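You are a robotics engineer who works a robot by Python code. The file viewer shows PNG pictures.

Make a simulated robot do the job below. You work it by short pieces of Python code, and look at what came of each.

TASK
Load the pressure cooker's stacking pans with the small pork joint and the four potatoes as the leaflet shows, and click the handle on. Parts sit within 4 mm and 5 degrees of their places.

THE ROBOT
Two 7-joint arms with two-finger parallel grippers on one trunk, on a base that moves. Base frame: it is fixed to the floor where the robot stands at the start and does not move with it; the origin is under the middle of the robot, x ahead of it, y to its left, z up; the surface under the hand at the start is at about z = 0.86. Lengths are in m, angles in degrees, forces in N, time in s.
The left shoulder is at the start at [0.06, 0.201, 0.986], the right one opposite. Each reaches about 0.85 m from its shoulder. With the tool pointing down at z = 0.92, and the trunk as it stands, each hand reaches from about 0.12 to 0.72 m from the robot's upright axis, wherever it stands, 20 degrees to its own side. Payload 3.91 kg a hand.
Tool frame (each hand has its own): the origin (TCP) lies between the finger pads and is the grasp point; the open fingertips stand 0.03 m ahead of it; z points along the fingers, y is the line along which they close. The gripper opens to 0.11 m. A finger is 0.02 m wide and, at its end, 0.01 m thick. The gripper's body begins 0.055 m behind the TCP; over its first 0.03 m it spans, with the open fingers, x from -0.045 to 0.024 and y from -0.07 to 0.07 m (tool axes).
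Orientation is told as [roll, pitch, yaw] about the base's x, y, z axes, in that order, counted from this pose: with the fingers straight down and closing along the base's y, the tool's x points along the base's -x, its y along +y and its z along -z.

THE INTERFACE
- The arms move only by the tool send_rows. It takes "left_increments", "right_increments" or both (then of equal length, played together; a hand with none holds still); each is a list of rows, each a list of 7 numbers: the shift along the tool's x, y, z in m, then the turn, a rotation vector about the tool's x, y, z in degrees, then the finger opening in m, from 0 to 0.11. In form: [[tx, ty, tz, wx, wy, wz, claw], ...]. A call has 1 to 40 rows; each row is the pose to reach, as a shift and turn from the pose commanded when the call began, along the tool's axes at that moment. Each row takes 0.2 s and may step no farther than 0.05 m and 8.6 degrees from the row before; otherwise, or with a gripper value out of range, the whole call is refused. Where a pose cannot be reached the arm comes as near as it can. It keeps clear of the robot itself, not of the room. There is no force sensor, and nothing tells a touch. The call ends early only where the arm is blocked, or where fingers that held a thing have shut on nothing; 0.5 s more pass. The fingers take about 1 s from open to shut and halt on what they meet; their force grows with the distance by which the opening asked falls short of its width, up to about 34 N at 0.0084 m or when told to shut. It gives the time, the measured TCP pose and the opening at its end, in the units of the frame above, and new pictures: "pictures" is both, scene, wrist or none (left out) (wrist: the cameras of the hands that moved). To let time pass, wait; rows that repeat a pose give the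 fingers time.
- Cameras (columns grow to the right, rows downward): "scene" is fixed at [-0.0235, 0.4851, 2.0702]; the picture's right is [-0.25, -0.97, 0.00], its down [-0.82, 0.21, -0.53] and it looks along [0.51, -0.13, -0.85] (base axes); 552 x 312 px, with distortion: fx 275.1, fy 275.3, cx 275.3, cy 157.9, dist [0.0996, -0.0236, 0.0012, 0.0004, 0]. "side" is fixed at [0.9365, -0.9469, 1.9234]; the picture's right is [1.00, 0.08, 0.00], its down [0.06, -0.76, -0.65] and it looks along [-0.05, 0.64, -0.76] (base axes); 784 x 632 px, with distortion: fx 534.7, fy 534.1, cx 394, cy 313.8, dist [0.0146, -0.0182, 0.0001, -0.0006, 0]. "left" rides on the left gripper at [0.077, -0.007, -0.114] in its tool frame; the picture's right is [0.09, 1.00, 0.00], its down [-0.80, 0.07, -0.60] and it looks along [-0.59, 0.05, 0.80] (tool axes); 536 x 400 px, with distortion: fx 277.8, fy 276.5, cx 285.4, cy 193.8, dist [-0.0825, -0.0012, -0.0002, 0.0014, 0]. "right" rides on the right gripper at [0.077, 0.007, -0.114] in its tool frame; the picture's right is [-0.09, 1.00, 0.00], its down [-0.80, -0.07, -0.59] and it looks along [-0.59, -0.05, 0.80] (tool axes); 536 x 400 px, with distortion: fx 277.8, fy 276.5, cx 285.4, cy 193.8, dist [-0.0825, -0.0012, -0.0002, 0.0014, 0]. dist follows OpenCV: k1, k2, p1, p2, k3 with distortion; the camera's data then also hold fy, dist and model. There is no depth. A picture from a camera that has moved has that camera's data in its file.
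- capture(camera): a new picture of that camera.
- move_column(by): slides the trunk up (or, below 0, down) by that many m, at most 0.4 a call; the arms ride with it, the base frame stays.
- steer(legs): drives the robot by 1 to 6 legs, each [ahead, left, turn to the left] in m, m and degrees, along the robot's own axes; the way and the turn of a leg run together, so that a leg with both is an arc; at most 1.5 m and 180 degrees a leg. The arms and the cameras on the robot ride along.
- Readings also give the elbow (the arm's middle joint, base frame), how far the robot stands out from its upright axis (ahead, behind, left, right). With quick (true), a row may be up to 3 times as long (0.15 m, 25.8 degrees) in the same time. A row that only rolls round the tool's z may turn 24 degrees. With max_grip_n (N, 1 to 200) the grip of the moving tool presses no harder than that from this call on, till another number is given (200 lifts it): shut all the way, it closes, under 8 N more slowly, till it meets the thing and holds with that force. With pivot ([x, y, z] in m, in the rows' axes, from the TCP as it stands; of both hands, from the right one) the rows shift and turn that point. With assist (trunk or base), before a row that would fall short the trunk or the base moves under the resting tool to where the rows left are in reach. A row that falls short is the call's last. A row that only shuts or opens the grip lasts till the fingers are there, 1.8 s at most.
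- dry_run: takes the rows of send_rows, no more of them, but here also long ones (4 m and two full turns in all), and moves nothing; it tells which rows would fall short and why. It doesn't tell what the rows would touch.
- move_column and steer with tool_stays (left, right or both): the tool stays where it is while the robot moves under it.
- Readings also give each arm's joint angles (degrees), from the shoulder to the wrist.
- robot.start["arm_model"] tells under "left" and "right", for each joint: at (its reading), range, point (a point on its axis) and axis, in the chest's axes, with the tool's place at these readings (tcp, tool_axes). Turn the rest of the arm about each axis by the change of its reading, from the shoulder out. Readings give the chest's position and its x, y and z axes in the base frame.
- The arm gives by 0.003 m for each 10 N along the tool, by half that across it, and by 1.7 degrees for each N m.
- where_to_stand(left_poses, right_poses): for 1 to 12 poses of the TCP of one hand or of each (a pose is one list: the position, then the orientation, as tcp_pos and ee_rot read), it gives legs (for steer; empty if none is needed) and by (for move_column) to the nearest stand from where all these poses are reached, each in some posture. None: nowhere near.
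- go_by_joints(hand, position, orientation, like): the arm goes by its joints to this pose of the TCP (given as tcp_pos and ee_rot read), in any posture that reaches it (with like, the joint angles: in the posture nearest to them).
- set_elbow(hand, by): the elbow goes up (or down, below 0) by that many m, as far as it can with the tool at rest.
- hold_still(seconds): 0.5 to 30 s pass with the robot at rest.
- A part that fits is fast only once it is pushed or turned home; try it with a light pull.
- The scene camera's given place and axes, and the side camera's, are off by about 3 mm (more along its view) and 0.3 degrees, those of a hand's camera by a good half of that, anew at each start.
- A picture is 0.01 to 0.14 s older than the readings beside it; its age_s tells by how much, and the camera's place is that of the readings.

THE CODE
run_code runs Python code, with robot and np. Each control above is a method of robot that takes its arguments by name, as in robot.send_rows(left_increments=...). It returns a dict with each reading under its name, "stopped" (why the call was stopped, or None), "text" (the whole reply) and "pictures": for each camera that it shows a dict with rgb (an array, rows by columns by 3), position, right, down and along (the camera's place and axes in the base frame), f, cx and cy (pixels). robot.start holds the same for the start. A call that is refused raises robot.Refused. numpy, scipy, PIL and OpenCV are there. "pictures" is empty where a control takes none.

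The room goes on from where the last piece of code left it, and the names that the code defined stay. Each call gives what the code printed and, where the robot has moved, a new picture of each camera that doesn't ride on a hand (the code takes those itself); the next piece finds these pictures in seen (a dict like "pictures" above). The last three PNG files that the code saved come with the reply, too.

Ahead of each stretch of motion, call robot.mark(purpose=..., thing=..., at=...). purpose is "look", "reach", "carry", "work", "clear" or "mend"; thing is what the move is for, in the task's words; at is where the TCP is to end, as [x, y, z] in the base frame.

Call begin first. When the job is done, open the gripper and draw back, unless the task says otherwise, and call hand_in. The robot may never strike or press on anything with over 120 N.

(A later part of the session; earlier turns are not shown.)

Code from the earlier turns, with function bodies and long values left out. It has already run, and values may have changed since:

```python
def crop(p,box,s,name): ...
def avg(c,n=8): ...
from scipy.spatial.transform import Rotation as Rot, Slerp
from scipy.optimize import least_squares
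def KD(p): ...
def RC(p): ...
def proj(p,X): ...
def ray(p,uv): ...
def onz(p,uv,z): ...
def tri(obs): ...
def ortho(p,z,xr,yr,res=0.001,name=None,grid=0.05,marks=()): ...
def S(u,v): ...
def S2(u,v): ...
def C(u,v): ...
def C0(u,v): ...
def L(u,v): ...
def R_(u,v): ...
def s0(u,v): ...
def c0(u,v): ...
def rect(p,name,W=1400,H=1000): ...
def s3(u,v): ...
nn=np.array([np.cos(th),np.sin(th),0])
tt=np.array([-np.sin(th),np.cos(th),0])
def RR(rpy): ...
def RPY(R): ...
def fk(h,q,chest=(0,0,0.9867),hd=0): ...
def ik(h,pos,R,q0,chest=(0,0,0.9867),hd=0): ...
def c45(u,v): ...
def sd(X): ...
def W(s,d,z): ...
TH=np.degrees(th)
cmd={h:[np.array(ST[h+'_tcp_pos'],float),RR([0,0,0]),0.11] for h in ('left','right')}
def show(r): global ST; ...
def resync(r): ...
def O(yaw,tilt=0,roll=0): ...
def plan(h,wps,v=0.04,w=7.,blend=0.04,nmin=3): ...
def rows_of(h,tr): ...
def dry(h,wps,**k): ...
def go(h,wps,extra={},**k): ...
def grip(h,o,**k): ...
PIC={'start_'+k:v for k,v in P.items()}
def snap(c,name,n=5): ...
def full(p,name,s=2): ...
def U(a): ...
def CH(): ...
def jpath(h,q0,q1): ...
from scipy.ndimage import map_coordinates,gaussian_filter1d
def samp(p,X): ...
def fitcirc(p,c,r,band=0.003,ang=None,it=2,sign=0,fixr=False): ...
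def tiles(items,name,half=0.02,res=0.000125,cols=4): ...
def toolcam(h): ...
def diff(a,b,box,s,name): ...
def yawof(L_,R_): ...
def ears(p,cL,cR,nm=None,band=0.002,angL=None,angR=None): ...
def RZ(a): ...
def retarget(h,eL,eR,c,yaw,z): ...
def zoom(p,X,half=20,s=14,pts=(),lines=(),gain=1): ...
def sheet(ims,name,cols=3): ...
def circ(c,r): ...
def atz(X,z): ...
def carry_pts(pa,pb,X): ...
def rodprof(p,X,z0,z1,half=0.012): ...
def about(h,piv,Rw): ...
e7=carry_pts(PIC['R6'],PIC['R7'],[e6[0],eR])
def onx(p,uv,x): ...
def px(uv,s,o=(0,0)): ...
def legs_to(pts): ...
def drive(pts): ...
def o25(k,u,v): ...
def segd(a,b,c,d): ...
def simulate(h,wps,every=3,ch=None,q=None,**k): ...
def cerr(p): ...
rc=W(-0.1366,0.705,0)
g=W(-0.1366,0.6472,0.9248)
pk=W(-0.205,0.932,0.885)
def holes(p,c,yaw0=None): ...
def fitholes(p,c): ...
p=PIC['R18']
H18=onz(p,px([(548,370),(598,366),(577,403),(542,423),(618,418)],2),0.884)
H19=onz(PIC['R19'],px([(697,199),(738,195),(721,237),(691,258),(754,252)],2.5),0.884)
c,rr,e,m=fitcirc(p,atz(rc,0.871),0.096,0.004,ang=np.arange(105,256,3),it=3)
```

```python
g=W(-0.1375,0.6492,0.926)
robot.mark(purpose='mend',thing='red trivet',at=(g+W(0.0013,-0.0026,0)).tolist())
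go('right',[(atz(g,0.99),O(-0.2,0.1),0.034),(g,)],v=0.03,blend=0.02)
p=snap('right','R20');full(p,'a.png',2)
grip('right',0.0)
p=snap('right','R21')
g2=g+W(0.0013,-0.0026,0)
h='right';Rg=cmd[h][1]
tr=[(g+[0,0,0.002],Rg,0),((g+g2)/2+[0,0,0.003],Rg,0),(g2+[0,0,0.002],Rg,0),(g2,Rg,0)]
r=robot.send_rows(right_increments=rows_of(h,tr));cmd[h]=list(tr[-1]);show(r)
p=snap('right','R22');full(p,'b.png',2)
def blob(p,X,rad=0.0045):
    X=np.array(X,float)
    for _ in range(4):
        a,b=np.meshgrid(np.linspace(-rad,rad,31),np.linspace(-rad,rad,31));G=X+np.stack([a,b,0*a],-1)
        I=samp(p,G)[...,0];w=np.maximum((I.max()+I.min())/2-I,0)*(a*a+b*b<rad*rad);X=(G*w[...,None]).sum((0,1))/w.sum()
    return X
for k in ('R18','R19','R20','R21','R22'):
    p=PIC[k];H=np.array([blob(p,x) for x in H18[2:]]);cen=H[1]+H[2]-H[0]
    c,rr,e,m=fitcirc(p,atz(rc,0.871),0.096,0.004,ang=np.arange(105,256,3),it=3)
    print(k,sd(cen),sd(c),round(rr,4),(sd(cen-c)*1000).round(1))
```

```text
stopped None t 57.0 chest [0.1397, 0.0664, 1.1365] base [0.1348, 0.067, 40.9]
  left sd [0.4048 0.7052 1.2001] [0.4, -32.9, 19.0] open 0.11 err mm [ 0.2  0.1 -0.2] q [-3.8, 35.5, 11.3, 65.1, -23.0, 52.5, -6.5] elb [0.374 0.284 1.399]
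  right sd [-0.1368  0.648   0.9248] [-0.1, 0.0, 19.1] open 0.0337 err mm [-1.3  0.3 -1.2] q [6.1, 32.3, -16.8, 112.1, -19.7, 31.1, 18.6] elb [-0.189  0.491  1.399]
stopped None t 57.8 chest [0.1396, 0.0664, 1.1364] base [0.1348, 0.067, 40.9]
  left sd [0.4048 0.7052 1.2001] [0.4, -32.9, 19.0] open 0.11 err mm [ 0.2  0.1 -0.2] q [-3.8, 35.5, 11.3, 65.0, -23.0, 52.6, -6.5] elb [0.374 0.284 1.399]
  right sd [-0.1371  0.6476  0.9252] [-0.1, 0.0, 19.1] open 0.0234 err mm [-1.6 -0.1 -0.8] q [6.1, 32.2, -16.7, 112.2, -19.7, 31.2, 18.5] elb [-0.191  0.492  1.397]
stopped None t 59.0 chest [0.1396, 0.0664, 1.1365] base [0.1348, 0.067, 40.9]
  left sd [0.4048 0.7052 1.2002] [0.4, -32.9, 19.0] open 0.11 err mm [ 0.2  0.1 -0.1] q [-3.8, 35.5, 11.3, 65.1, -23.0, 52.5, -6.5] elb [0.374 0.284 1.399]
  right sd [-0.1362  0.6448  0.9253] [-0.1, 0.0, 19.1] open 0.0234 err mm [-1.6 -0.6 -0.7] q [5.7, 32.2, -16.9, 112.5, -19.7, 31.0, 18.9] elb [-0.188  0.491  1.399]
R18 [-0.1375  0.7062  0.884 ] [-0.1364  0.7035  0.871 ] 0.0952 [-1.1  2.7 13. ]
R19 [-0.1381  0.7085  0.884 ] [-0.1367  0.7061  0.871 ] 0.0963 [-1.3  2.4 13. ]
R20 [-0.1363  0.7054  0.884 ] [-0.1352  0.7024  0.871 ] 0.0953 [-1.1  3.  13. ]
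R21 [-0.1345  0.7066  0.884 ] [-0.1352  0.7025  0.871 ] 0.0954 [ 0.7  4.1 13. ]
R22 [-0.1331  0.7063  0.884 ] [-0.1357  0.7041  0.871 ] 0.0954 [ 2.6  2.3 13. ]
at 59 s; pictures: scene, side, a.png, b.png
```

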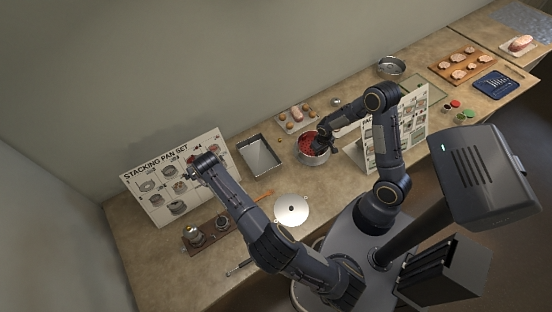

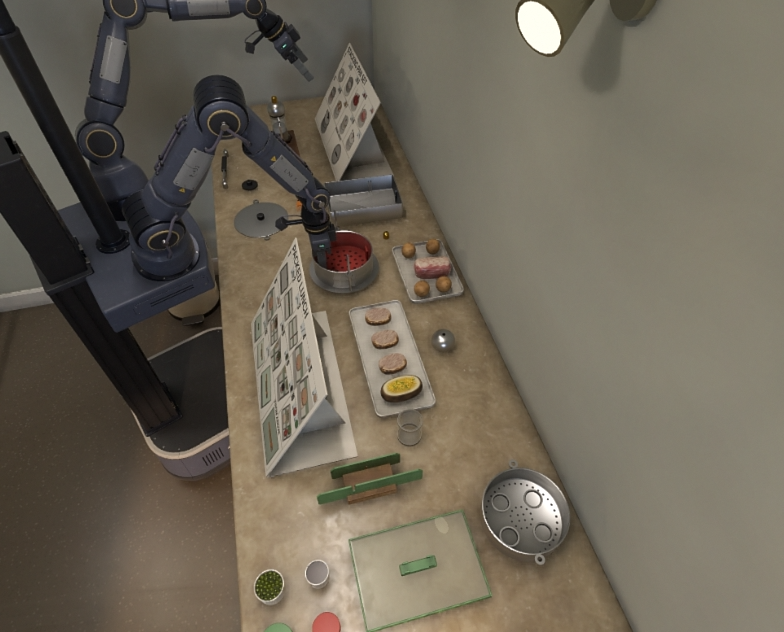

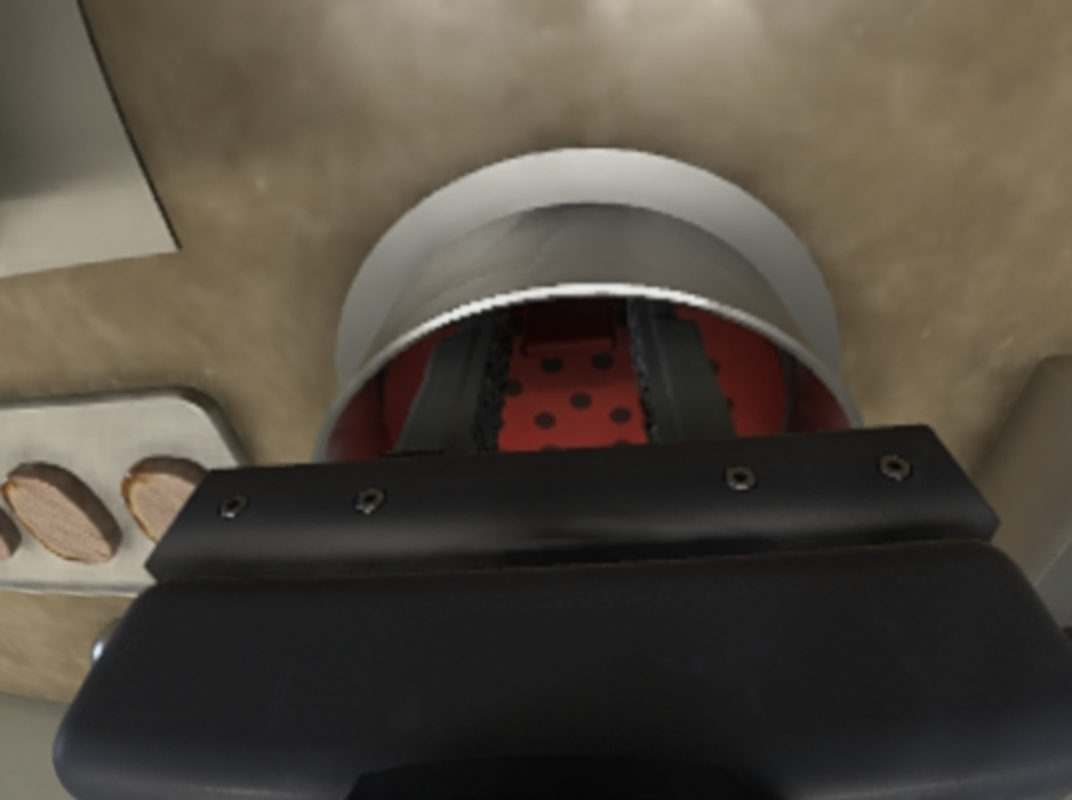

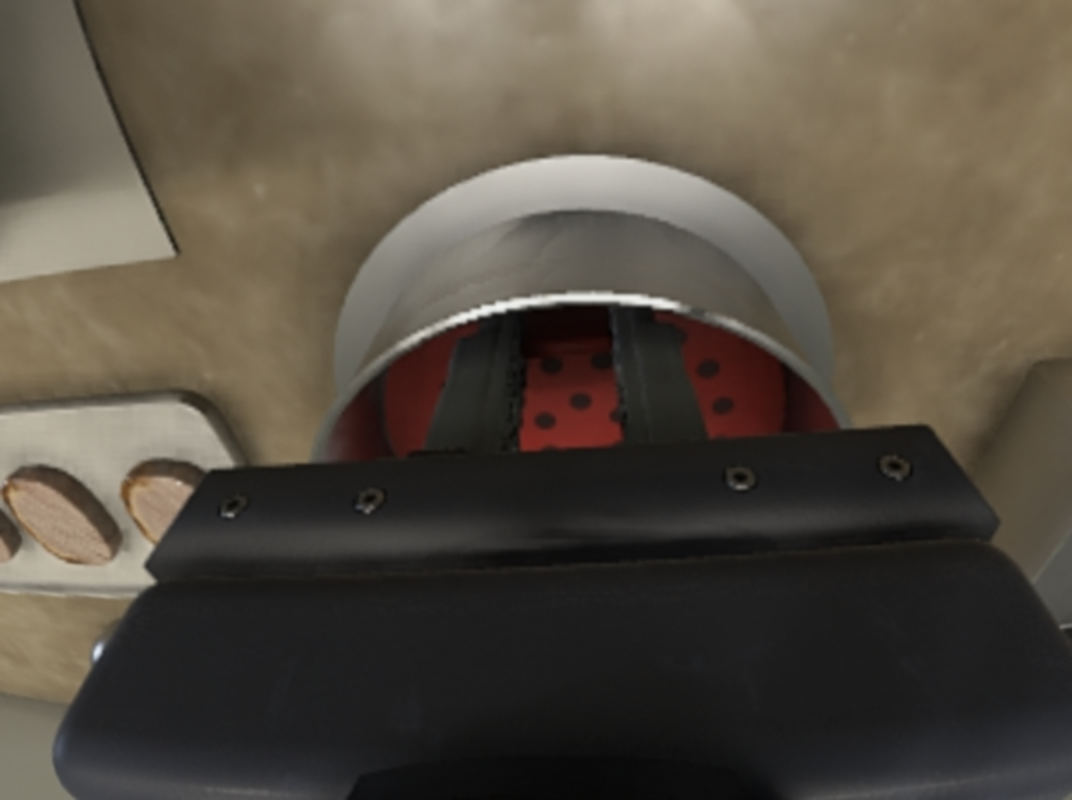

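```python
for k in ('R20','R21','R22'):
    p=PIC[k];c=fitcirc(p,atz(rc,0.871),0.096,0.004,ang=np.arange(105,256,3),it=3)[0];print(k,(sd(blob(p,H18[2])+0.016*nn-c)*1000).round(1))
robot.mark(purpose='clear',thing='red trivet',at=W(-0.15,0.70,1.07).tolist())
grip('right',0.033)
go('right',[(atz(g2,1.0),),(W(-0.15,0.70,1.07),O(0,3),0.06)],blend=0.02)
p=snap('right','R23');full(p,'a.png',2.5);snap('side','S23')
c,s_,n=fitholes(p,atz(rc,0.884));print('trivet',sd(c),s_,n)
c,s_,n=fitholes(PIC['S23'],atz(rc,0.884)-0.003*nn-0.003*tt);print('trivet side',sd(c),s_,n)
ears(p,atz(e7[0],0.934),atz(e7[1],0.934),band=0.003)
c,rr,e,m=fitcirc(p,atz(rc,0.871),0.096,0.004,ang=np.r_[np.arange(85,140,3),np.arange(225,270,3)],it=3);print('plate',sd(c),rr,e,m)
```

```text
R20 [-1.4  2.9 13. ]
R21 [-1.9  2.8 13. ]
R22 [ 0.2  1.2 13. ]
stopped None t 59.8 chest [0.1396, 0.0664, 1.1365] base [0.1348, 0.067, 40.9]
  left sd [0.4049 0.7053 1.2001] [0.4, -32.9, 19.0] open 0.11 err mm [ 0.2  0.2 -0.2] q [-3.8, 35.5, 11.3, 65.0, -23.0, 52.5, -6.5] elb [0.374 0.284 1.399]
  right sd [-0.1366  0.6458  0.9253] [-0.1, 0.1, 19.1] open 0.0334 err mm [-0.6 -0.6 -0.7] q [5.8, 32.2, -16.8, 112.3, -19.7, 31.2, 18.8] elb [-0.19  0.49  1.4 ]
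stopped None t 62.4 chest [0.1396, 0.0663, 1.1365] base [0.1348, 0.067, 40.9]
  left sd [0.4049 0.7053 1.2001] [0.4, -32.9, 19.0] open 0.11 err mm [ 0.3  0.2 -0.2] q [-3.8, 35.6, 11.3, 65.0, -23.0, 52.6, -6.5] elb [0.374 0.284 1.399]
  right sd [-0.1487  0.6998  1.0688] [0.0, -2.8, 19.0] open 0.0587 err mm [-0.6  1.1 -1.2] q [2.0, 19.2, -15.4, 97.6, -17.4, 56.4, 14.0] elb [-0.211  0.43   1.435]
trivet [-0.1365  0.7066  0.884 ] 0.9928 36
trivet side [-0.1393  0.7023  0.884 ] 0.9975 25
  ear [-0.0461  0.7047  0.934 ] 0.009 0.00021 54
  ear [-0.2273  0.7045  0.934 ] 0.0091 0.00026 43
  centre [-0.1367  0.7046  0.934 ] span 0.18122455624522957 yaw -0.08109664828359474
plate [-0.1364  0.705   0.871 ] 0.09616687297557411 0.00039184791994378854 33
at 62 s; pictures: scene, side, a.png
```

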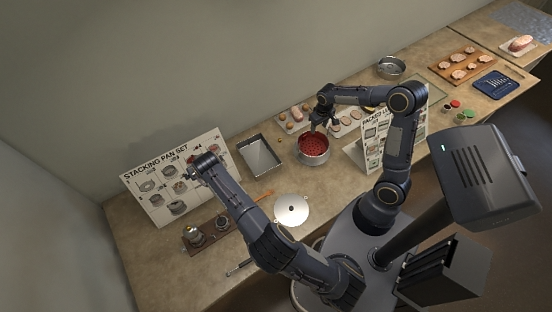

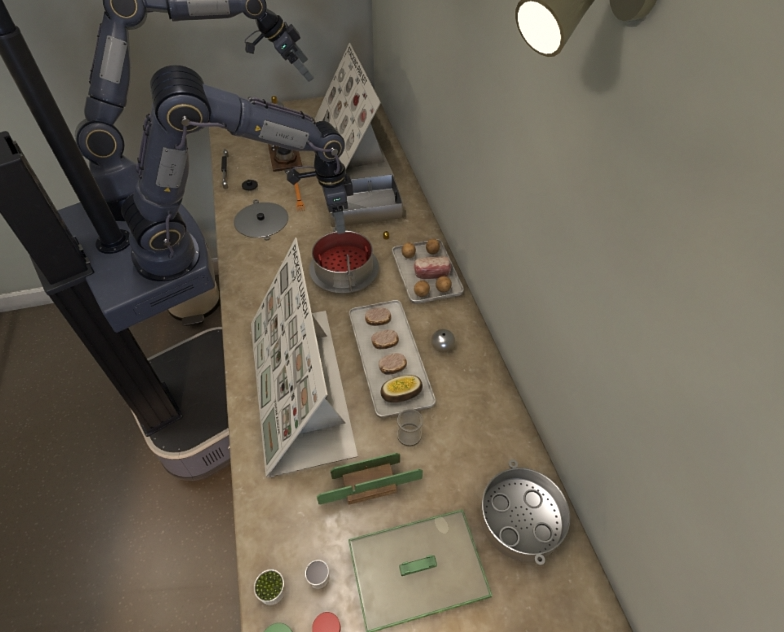

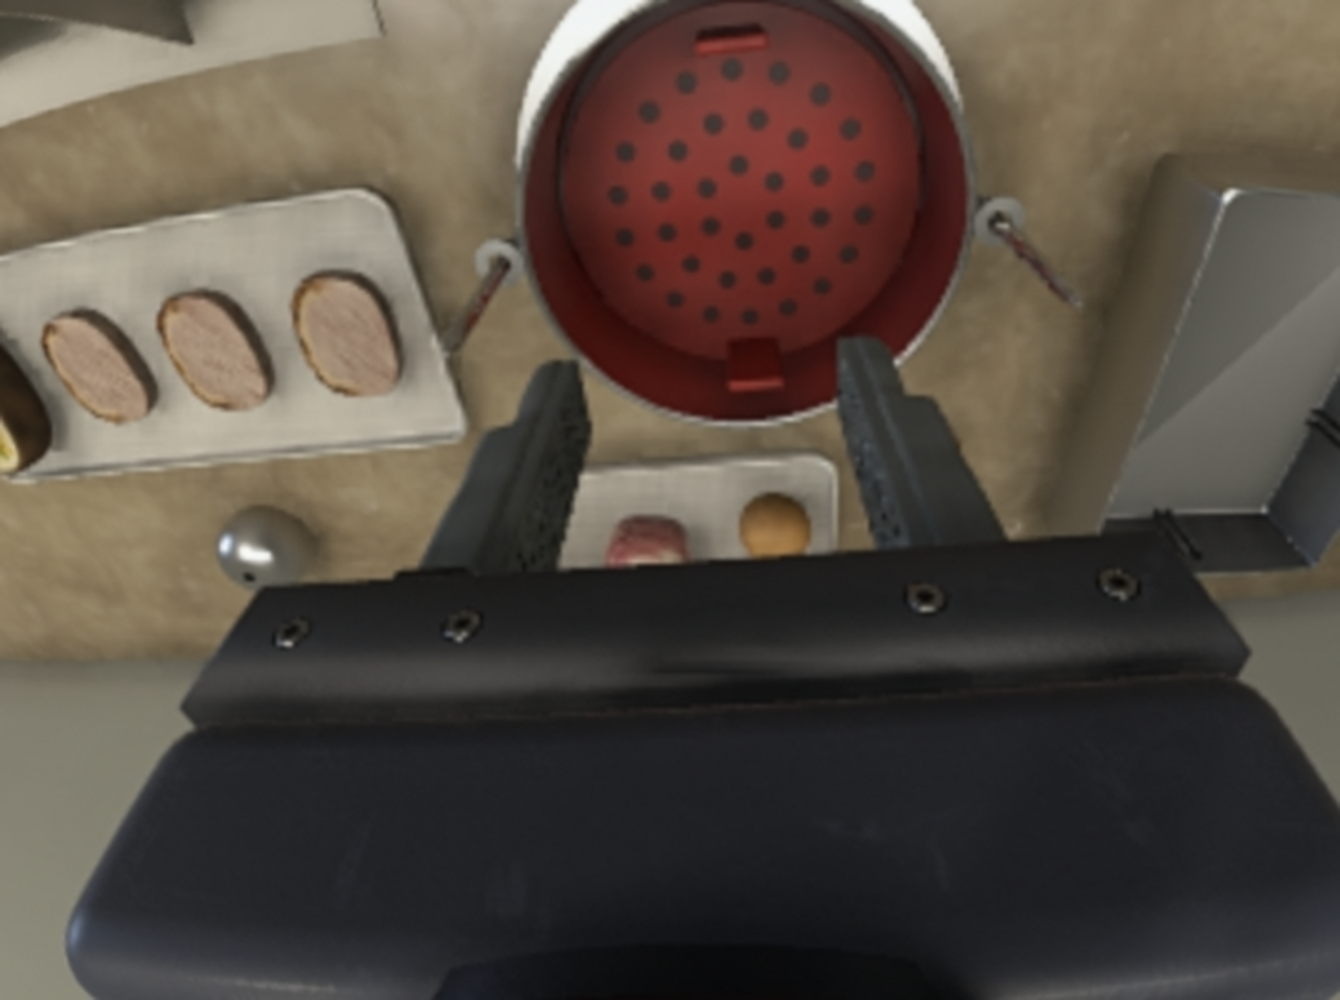

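```python
from scipy.spatial import ConvexHull
_a,_b=np.meshgrid(np.linspace(0,2*np.pi,48,endpoint=False),np.linspace(-np.pi/2,np.pi/2,41))
sp=lambda x,e:np.sign(x)*np.abs(x)**e
def porkpts(x):
    s,d,z,yaw,L_,w,hh,e1,e2=x
    Q=np.stack([L_/2*sp(np.sin(_b),e1),w/2*sp(np.cos(_b),e1)*sp(np.cos(_a),e2),hh/2*sp(np.cos(_b),e1)*sp(np.sin(_a),e2)],-1).reshape(-1,3)
    return Q@RZ(yaw+TH).T+W(s,d,z)
DIRS=np.c_[np.cos(np.radians(np.arange(0,360,4))),np.sin(np.radians(np.arange(0,360,4)))]
def outline(p,Q,n=70):
    uv=proj(p,Q);H=uv[ConvexHull(uv).vertices];H=np.vstack([H,H[:1]]);s=np.r_[0,np.cumsum(np.linalg.norm(np.diff(H,axis=0),axis=1))]
    t=np.linspace(0,s[-1],n,endpoint=False);Y=np.c_[np.interp(t,s,H[:,0]),np.interp(t,s,H[:,1])]
    T=np.roll(Y,-1,0)-np.roll(Y,1,0);T/=np.linalg.norm(T,axis=1)[:,None];return Y,np.c_[T[:,1],-T[:,0]]
def edgepts(p,Q,band):
    Y,N=outline(p,Q);o=np.linspace(-band,band,41);G=Y[:,None]+N[:,None]*o[None,:,None];im=p['rgb'].astype(float)
    F=np.stack([0.35*im.mean(2),im[...,0]-im[...,1],0.7*(im[...,0]-im[...,2])],-1)
    I=np.stack([map_coordinates(F[...,k],[G[...,1],G[...,0]],order=3,mode='nearest') for k in range(3)],-1)
    D=np.gradient(I,axis=1);D[...,1:]=np.minimum(D[...,1:],0);k=np.linalg.norm(D,axis=2).argmax(1);ok=(k>0)&(k<40)
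    return G[np.arange(len(k)),k][ok]
def fitshape(fn,x0,ks,sig,bands=(0.006,0.004,0.003,0.002)):
    x=np.array(x0,float);x0=x.copy();sig=np.array(sig)
    for b in bands:
        Q=fn(x);E_=[edgepts(PIC[k],Q,max(1.5,b*PIC[k]['f']/((Q.mean(0)-PIC[k]['position'])@PIC[k]['along']))) for k in ks]
        def f(x):
            Q=fn(x);return np.concatenate([(e@DIRS.T-(proj(PIC[k],Q)@DIRS.T).max(0)).max(1) for k,e in zip(ks,E_)]+[(x-x0)/sig*0.3])
        r=least_squares(f,x,loss='soft_l1',f_scale=0.4,x_scale=sig,diff_step=None,max_nfev=20);x=r.x
    return x,np.median(abs(r.fun))
def showfit(fn,x,ks,name,m=1.3):
    Q=fn(x);ims=[]
    for k in ks:
        Y,_=outline(PIC[k],Q);h_=int(np.ptp(Y,axis=0).max()/2*m)+2;s_=max(2,210//h_)
        ims.append(zoom(PIC[k],Q.mean(0),h_,s_,[Q.mean(0)],[onz(PIC[k],np.vstack([Y,Y[:1]]),0.5)]))
    sheet(ims,name,3)
PSIG=[.01,.01,.01,10,.01,.01,.01,.2,.2]
xp,e=fitshape(porkpts,[-0.206,0.936,0.886,0,0.097,0.048,0.046,0.4,0.8],['R11','L11','S19','R1'],PSIG);print(xp,e)
showfit(porkpts,xp,['R11','L11','S19','R1','R10','start_scene'],'a.png')
def potpts(x): return porkpts([x[0],x[1],x[2],0,x[3],x[4],x[5],1,1])
POT={}
for n,(s,d),ks in (('p1',(-0.130,0.892),['L11','S19','start_scene']),('p2',(-0.131,0.963),['L11','S19','start_scene','L2']),('p3',(-0.281,0.886),['L11','S19','R10','R11','R1']),('p4',(-0.280,0.948),['L11','S19','R10','R11','R1'])):
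    POT[n],e=fitshape(potpts,[s,d,0.884,0.039,0.039,0.039],ks,[.01]*6);print(n,POT[n],e)
showfit(potpts,POT['p3'],['L11','S19','R10','R11','R1'],'b.png')
```

```text
[-0.2106  0.9371  0.8878 -8.7766  0.094   0.0522  0.054   0.2846  1.3398] 0.41976767170811513
p1 [-0.1308  0.8904  0.8856  0.0379  0.0402  0.0473] 0.4155497308659335
p2 [-0.1322  0.9616  0.8851  0.0413  0.0414  0.0436] 0.37023696566055264
p3 [-0.281   0.8885  0.8824  0.0403  0.0397  0.0453] 0.4251448046526036
p4 [-0.2804  0.9494  0.8823  0.0411  0.0386  0.0461] 0.37741144696386186
at 62 s; pictures: a.png, b.png
```

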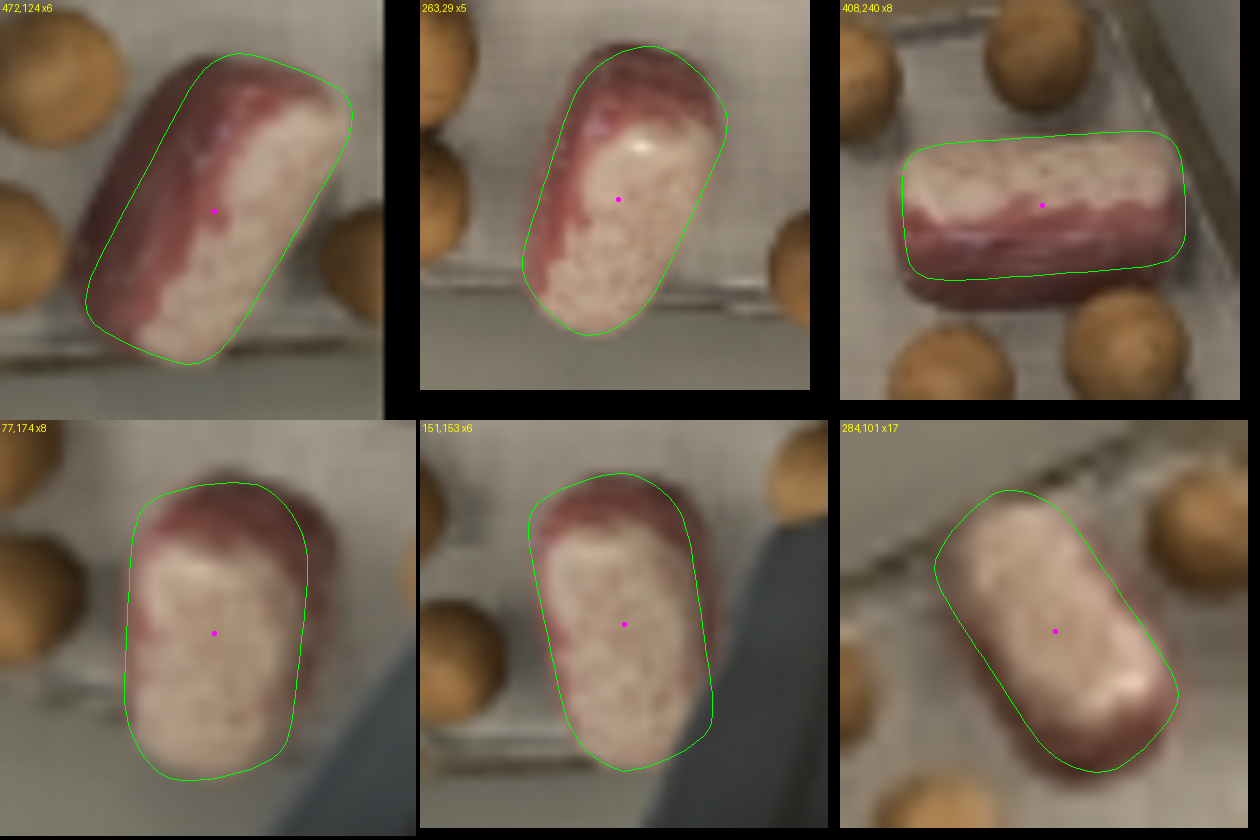

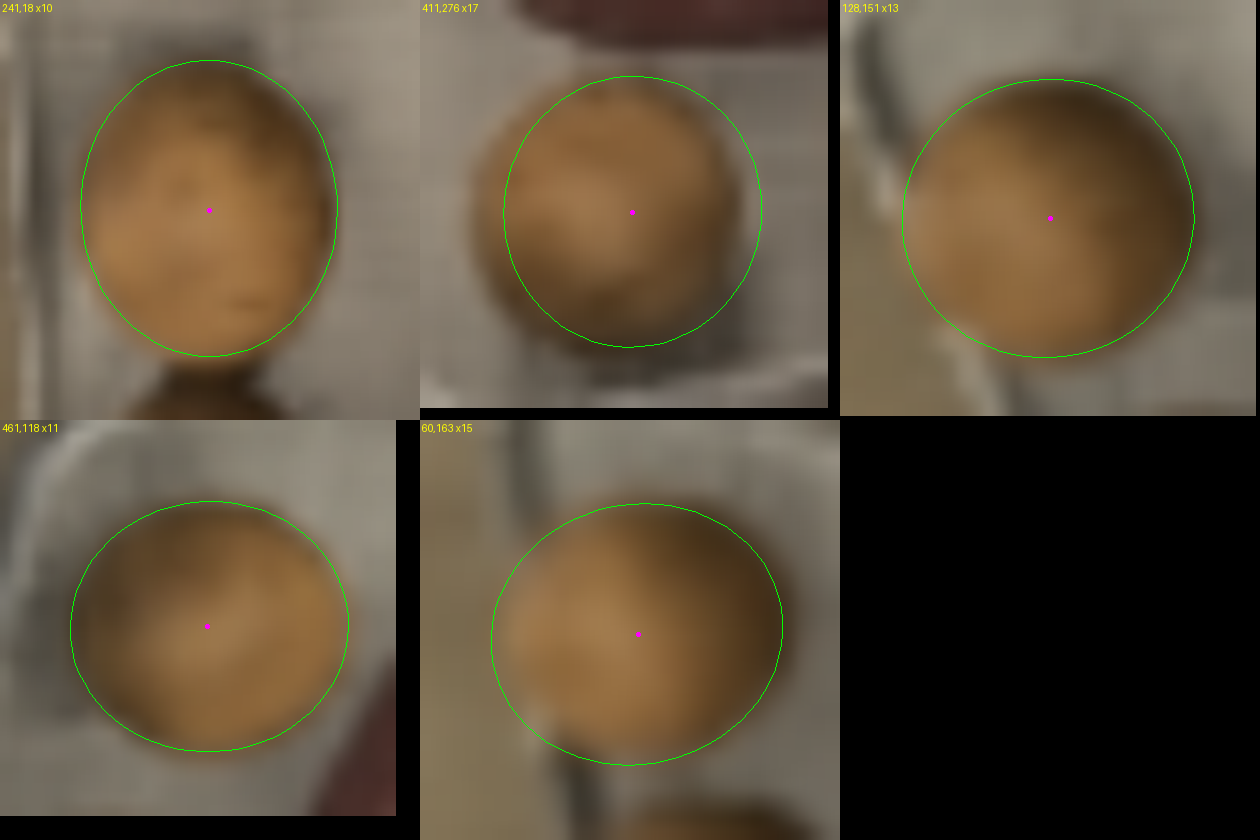

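```python
FIX={'side':W(0.003,0.0033,0),'scene':W(0.0003,0.003,0)}
def corr(k):
    p=dict(PIC[k]);c=p.get('cam',k.replace('start_',''));p['position']=p['position']+FIX[c];PIC[k+'c']=p;return k+'c'
xp,e=fitshape(porkpts,[-0.211,0.937,0.884,-8,0.097,0.052,0.046,0.4,0.55],['R11','L11',corr('S19'),'R1'],PSIG,bands=(0.004,0.003,0.003,0.002));print(xp,e)
showfit(porkpts,xp,['R11','L11','S19c','R1','R10',corr('start_scene')],'a.png')
gp=W(xp[0],xp[1]-0.002,0.900);Rp=O(xp[3],5)
wp=[(gp+[0,0,0.15]-0.05*nn,Rp,0.08),(gp+[0,0,0.075]-0.007*nn,),(gp,)]
q=simulate('right',wp);dry('right',wp)
for sgn in (1,-1):
    w2=wp+[(gp+[0,0,0.15]-0.04*nn,),(atz(rc,1.07),O(90*sgn,5)),(atz(rc,0.922),)]
    print(sgn);simulate('right',w2,every=6,w=8.);dry('right',w2,w=8.)
```

```text
[-0.2109  0.94    0.8815 -8.9283  0.0983  0.0547  0.0597  0.532   0.8877] 0.46409353015843635
0 [-0.153  0.71   1.069] [  3.  21. -15.  96. -17.  56.  13.] 0.0 elb [-0.211  0.436  1.432] leaf [np.float64(0.291), np.float64(0.22), np.float64(0.176)]
3 [-0.184  0.803  1.059] [ 10.  34. -15.  73. -12.  62.   9.] 0.0 elb [-0.199  0.503  1.388] leaf [np.float64(0.254), np.float64(0.225), np.float64(0.234)]
6 [-0.21   0.897  1.029] [ 18.  53. -14.  42.  -8.  72.   6.] 0.0 elb [-0.193  0.576  1.301] leaf [np.float64(0.183), np.float64(0.187), np.float64(0.311)]
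9 [-0.211  0.935  0.929] [ 23.  70. -12.  23.  -7.  73.   5.] 0.0 elb [-0.187  0.613  1.2  ] leaf [np.float64(0.117), np.float64(0.121), np.float64(0.34)]
11 [-0.211  0.938  0.9  ] [ 25.  74. -12.  20.  -7.  72.   5.] 0.0 elb [-0.186  0.617  1.175] leaf [np.float64(0.107), np.float64(0.11), np.float64(0.344)]
every row is in reach
1
0 [-0.153  0.711  1.069] [  3.  21. -15.  95. -17.  57.  13.] 0.0 elb [-0.211  0.437  1.432] leaf [np.float64(0.291), np.float64(0.22), np.float64(0.176)]
6 [-0.211  0.909  1.014] [ 19.  56. -13.  37.  -8.  73.   6.] 0.0 elb [-0.191  0.586  1.282] leaf [np.float64(0.169), np.float64(0.174), np.float64(0.32)]
12 [-0.211  0.907  1.017] [ 19.  56. -13.  38.  -8.  73.   6.] 0.0 elb [-0.192  0.584  1.285] leaf [np.float64(0.171), np.float64(0.176), np.float64(0.319)]
18 [-0.18   0.817  1.058] [ 17.  35.  -5.  69. -14.  64. -28.] 0.0 elb [-0.218  0.513  1.376] leaf [np.float64(0.24), np.float64(0.218), np.float64(0.246)]
24 [-0.143  0.723  1.068] [ 20.  23.   5.  91. -19.  61. -66.] 0.0 elb [-0.242  0.454  1.414] leaf [np.float64(0.275), np.float64(0.216), np.float64(0.189)]
30 [-0.137  0.705  0.922] [ 24.  37.   3.  99. -25.  39. -71.] 0.0 elb [-0.238  0.519  1.362] leaf [np.float64(0.226), np.float64(0.137), np.float64(0.174)]
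every row is in reach
-1
0 [-0.153  0.711  1.069] [  3.  21. -15.  95. -17.  57.  13.] 0.0 elb [-0.211  0.437  1.432] leaf [np.float64(0.291), np.float64(0.22), np.float64(0.176)]
6 [-0.211  0.908  1.016] [ 19.  56. -13.  38.  -8.  73.   6.] 0.0 elb [-0.192  0.585  1.284] leaf [np.float64(0.17), np.float64(0.175), np.float64(0.32)]
12 [-0.211  0.908  1.013] [ 19.  56. -13.  38.  -8.  73.   6.] 0.0 elb [-0.192  0.585  1.283] leaf [np.float64(0.169), np.float64(0.174), np.float64(0.32)]
18 [-0.174  0.802  1.06 ] [  2.  36. -26.  73.  -9.  63.  53.] 0.0 elb [-0.167  0.505  1.391] leaf [np.float64(0.262), np.float64(0.238), np.float64(0.24)]
24 [-0.137  0.705  1.033] [-15.  30. -37.  96.  -8.  53.  99.] 0.0 elb [-0.142  0.458  1.426] leaf [np.float64(0.295), np.float64(0.225), np.float64(0.193)]
28 [-0.137  0.705  0.922] [ -6.  43. -33.  99.  -4.  37.  97.] 0.0 elb [-0.12   0.519  1.377] leaf [np.float64(0.266), np.float64(0.187), np.float64(0.201)]
every row is in reach
at 62 s; pictures: scene, side, a.png
```

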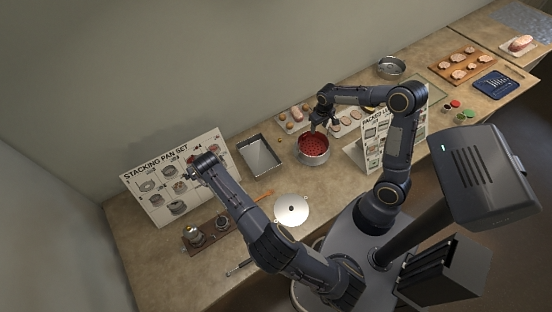

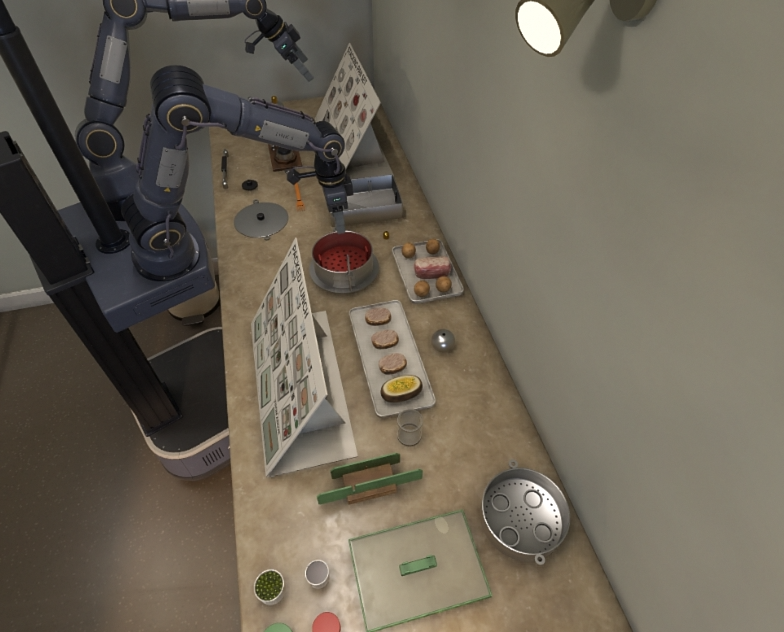

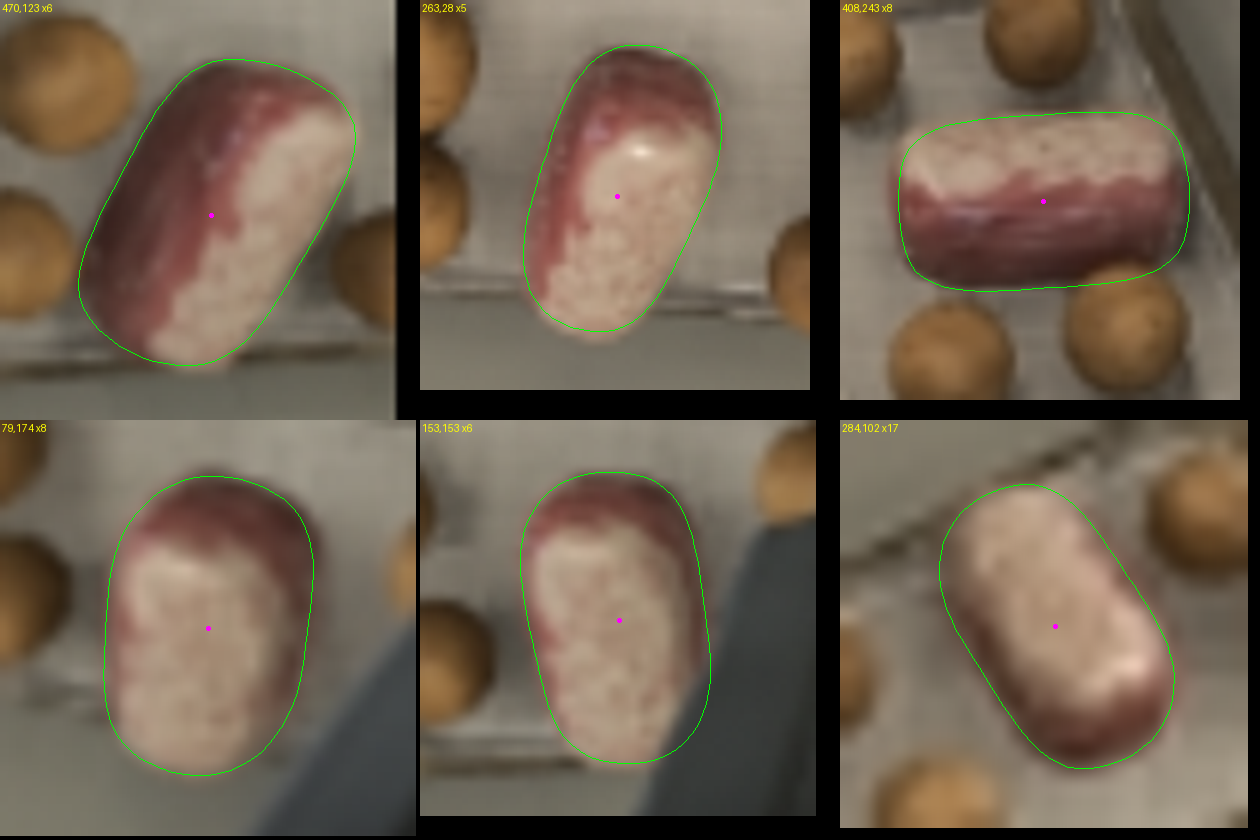

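```python
gp=W(-0.211,0.937,0.899);Rp=O(-8.9,5)
robot.mark(purpose='reach',thing='small pork joint',at=gp.tolist())
go('right',[(gp+[0,0,0.15]-0.06*nn,Rp,0.07),(gp+[0,0,0.07]-0.006*nn,)])
p=snap('right','R24');full(p,'a.png',2.5);snap('side','S24')
q=PIC['R23'];ps=PIC[corr('S23')]
T=lambda x,z,y=0.007:q['cmd'][0]+q['cmd'][1]@[x,y,z]
zoom(ps,T(0.05,-0.1),30,16,[T(0.077,-0.114)],[[T(x,-0.15),T(x,-0.08)] for x in (0.06,0.08,0.10)]+[[T(0.04,z),T(0.12,z)] for z in (-0.1,-0.12,-0.14)],2).save('b.png')
def porkpts2(x):
    s,d,z0,yaw,L_,w,hh,e1,e2,fr,e3=x
    sa=np.sin(_a);ee=np.where(sa>0,e2,e3);k=sp(np.cos(_b),e1)
    Q=np.stack([L_/2*sp(np.sin(_b),e1),w/2*k*sp(np.cos(_a),ee),hh*fr+k*sp(sa,ee)*np.where(sa>0,hh*(1-fr),hh*fr)],-1).reshape(-1,3)
    return Q@RZ(yaw+TH).T+W(s,d,z0)
PS2=[.01,.01,.0005,10,.01,.01,.01,.1,.1,.05,.05]
ks=['R24','R11','L11','S19c','R1']
xp,e=fitshape(porkpts2,[-0.211,0.938,0.8615,-8.9,0.098,0.055,0.047,0.45,0.8,0.4,0.45],ks,PS2,bands=(0.004,0.003,0.002,0.002));print(xp,e)
showfit(porkpts2,xp,ks+['R10'],'c.png')
```

```text
stopped None t 65.2 chest [0.1394, 0.0649, 1.1365] base [0.1348, 0.067, 40.9]
  left sd [0.4045 0.7054 1.2002] [0.4, -32.9, 19.0] open 0.11 err mm [ 0.5 -0.1 -0.1] q [-3.8, 35.4, 11.3, 65.2, -23.0, 52.5, -6.4] elb [0.376 0.28  1.398]
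  right sd [-0.2093  0.9323  0.9687] [-0.2, -4.9, 10.3] open 0.0695 err mm [ 0.6  2.  -0.3] q [21.8, 65.4, -13.4, 26.3, -6.4, 74.9, 4.9] elb [-0.187  0.607  1.231]
[ -0.209    0.9408   0.8542 -10.002    0.0987   0.0538   0.0571   0.499    1.0446   0.5109   0.5702] 0.5216012836041699
at 65 s; pictures: scene, side, a.png, b.png, c.png
```

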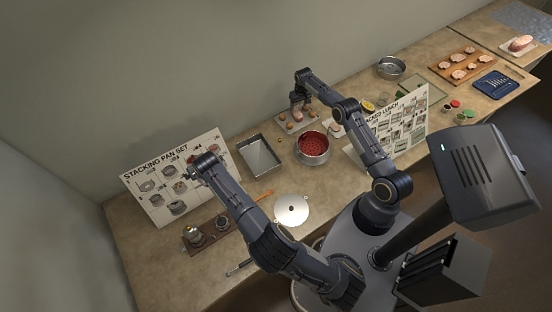

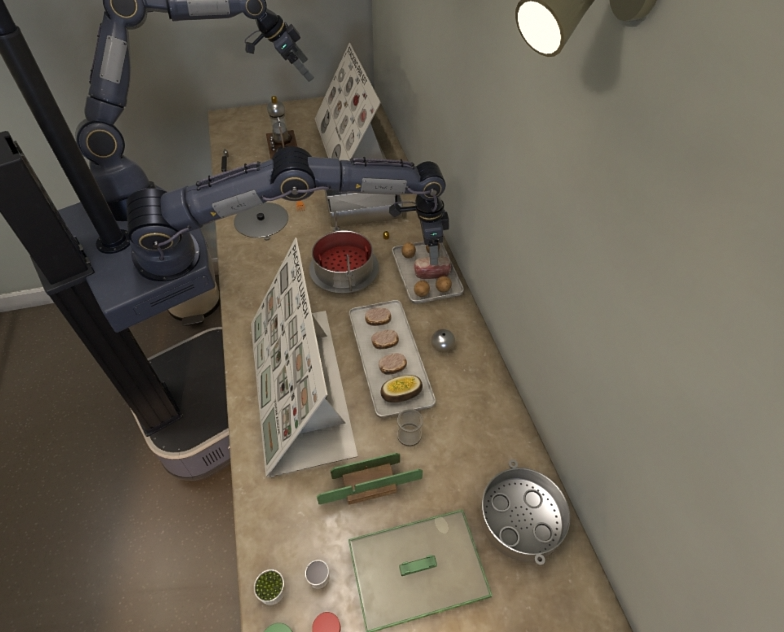

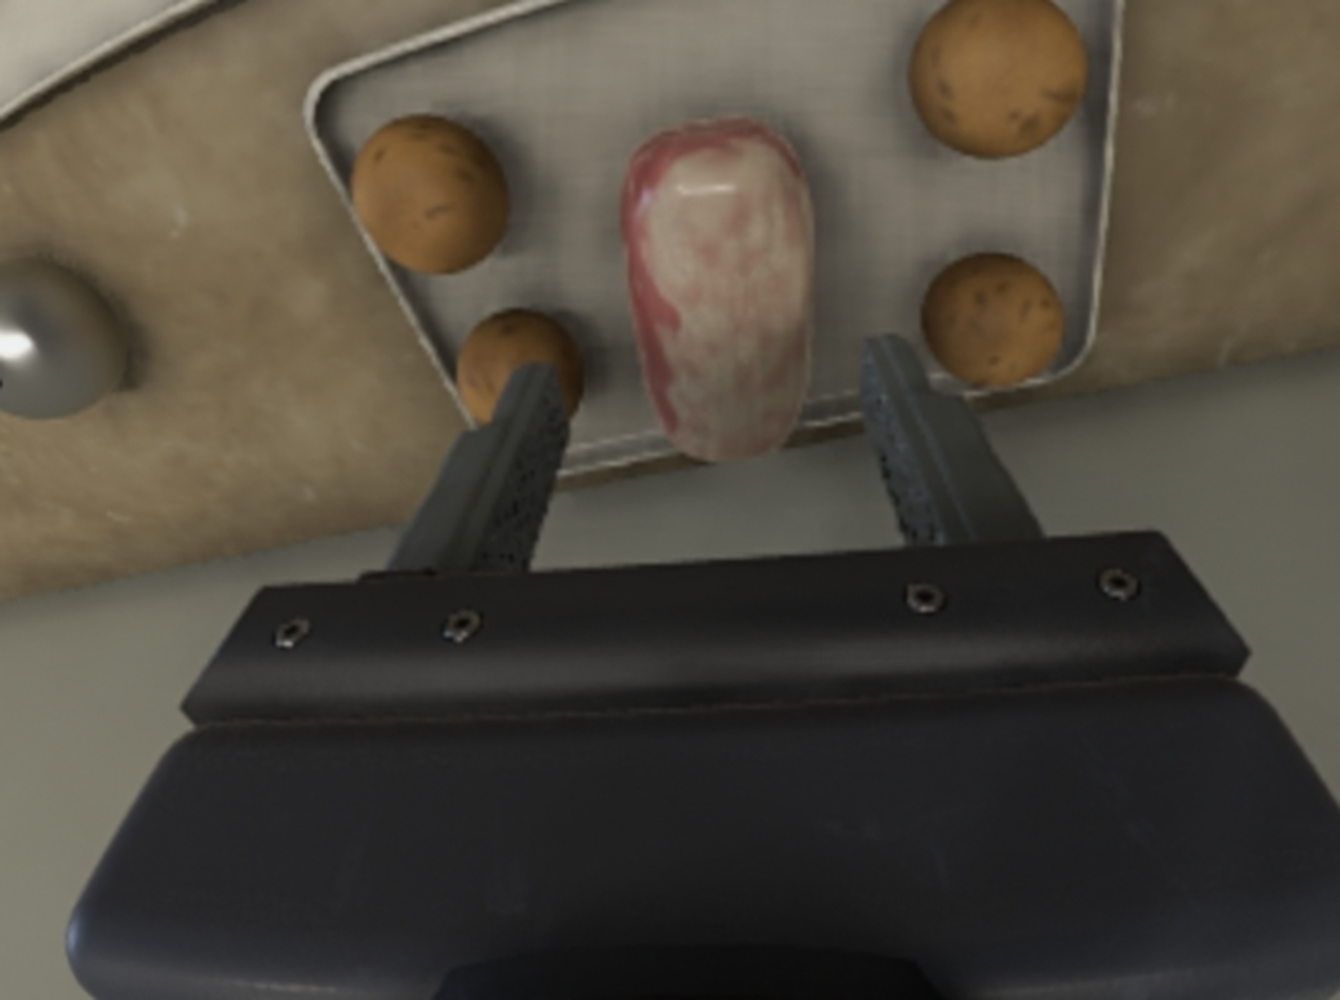

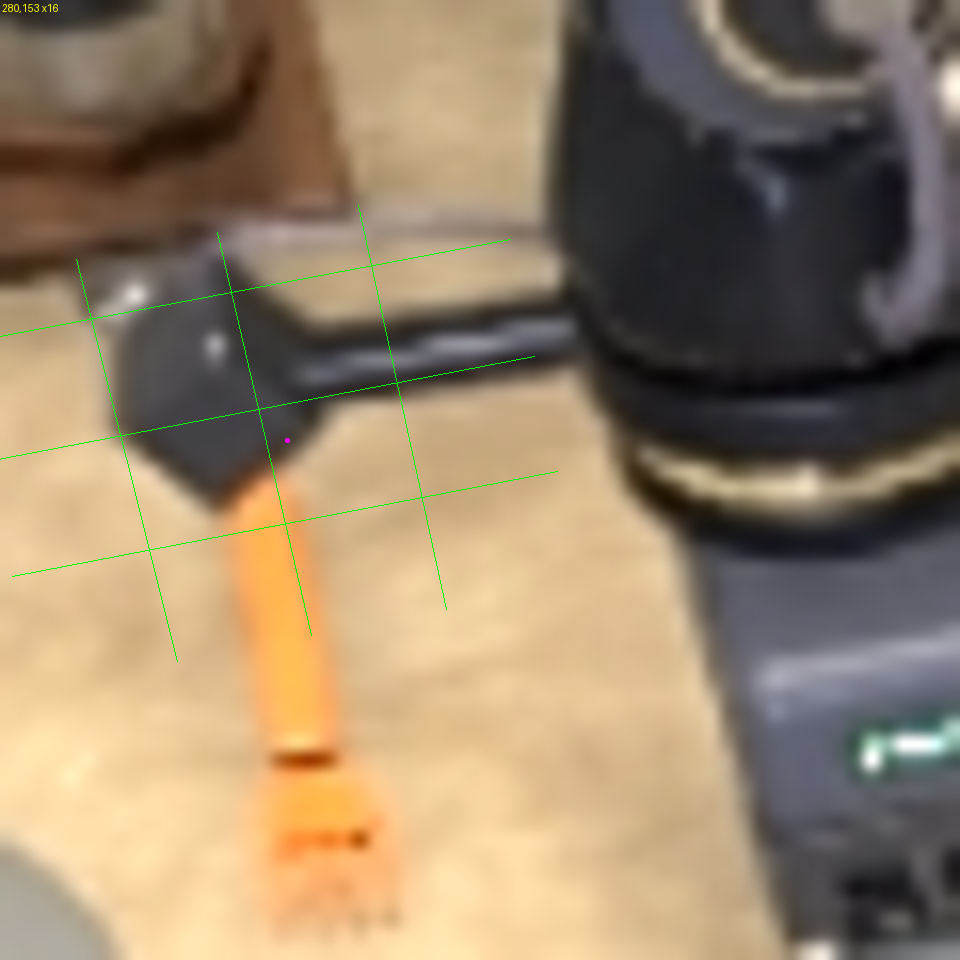

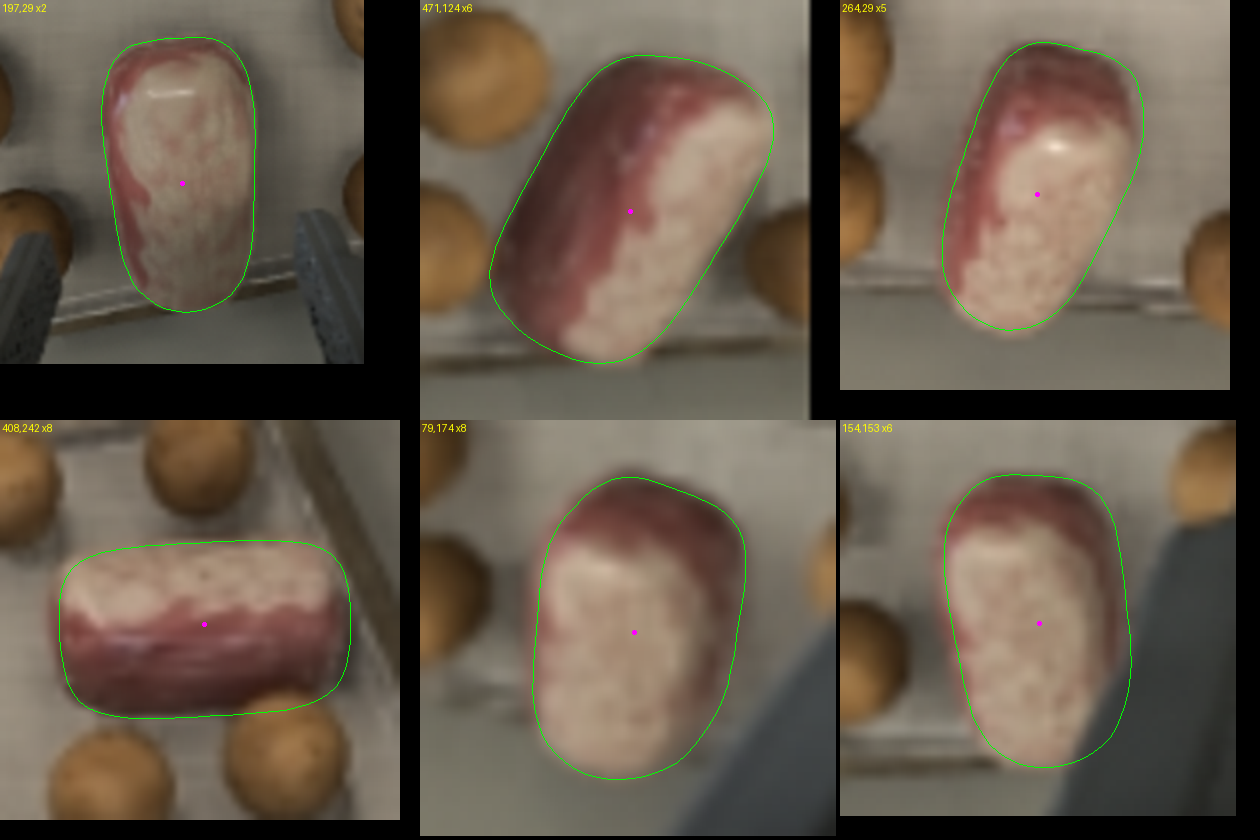

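```python
def porkpts3(x):
    s,d,yaw,L_,w,zt,zm,hb,e1,e2,e3=x
    sb=np.sin(_b);k=sp(np.cos(_b),e1)
    z=zm+sp(sb,e1)*np.where(sb>0,zt-zm,hb)
    low=z<0.8615;t=np.clip((zm-0.8615)/hb,0,1);k=np.where(low,(1-t**(2/e1))**(e1/2),k);z=np.maximum(z,0.8615)
    Q=np.stack([L_/2*np.abs(k)**e3*sp(np.cos(_a),e2),w/2*k*sp(np.sin(_a),e2),z],-1).reshape(-1,3)
    return Q@RZ(yaw+TH).T+W(s,d,0)
PS3=[.01,.01,10,.01,.01,.01,.001,.01,.1,.1,.1]
for ks_ in (['R24','R11','S19c'],['R24','R11','L11','S19c','R1']):
    xp,e=fitshape(porkpts3,[-0.209,0.939,-10,0.098,0.053,0.909,0.880,0.025,0.7,0.5,0.5],ks_,PS3,bands=(0.003,0.002,0.002));print(xp,e)
showfit(porkpts3,xp,ks+['R10'],'c.png')
for n,ks_ in (('p1',['R24','S19c','L11']),('p2',['R24','S19c','L11']),('p3',['R24','S19c','R10','R11']),('p4',['S19c','R10','R11','L11'])):
    POT[n],e=fitshape(potpts,POT[n],ks_,[.01]*6);print(n,POT[n],e)
print(sd(cerr(PIC['R24'])))
```

```text
[-0.2085  0.9411 -9.3121  0.0972  0.0547  0.9081  0.8797  0.0309  0.877   0.514   0.1612] 0.3919803398125339
[-0.209   0.9412 -9.8101  0.0977  0.0556  0.9082  0.8744  0.0195  0.8002  0.5385  0.193 ] 0.5154772662320397
p1 [-0.1283  0.894   0.884   0.04    0.0406  0.05  ] 0.6289741525333454
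p2 [-0.1305  0.9632  0.886   0.0373  0.0401  0.0486] 0.37244466891462835
p3 [-0.2792  0.8894  0.8815  0.0424  0.0408  0.0424] 0.4471282283887632
p4 [-0.2806  0.949   0.8834  0.0418  0.039   0.0454] 0.29247876456975064
[ 0.0012  0.0007 -0.0007]
at 65 s; pictures: c.png
```

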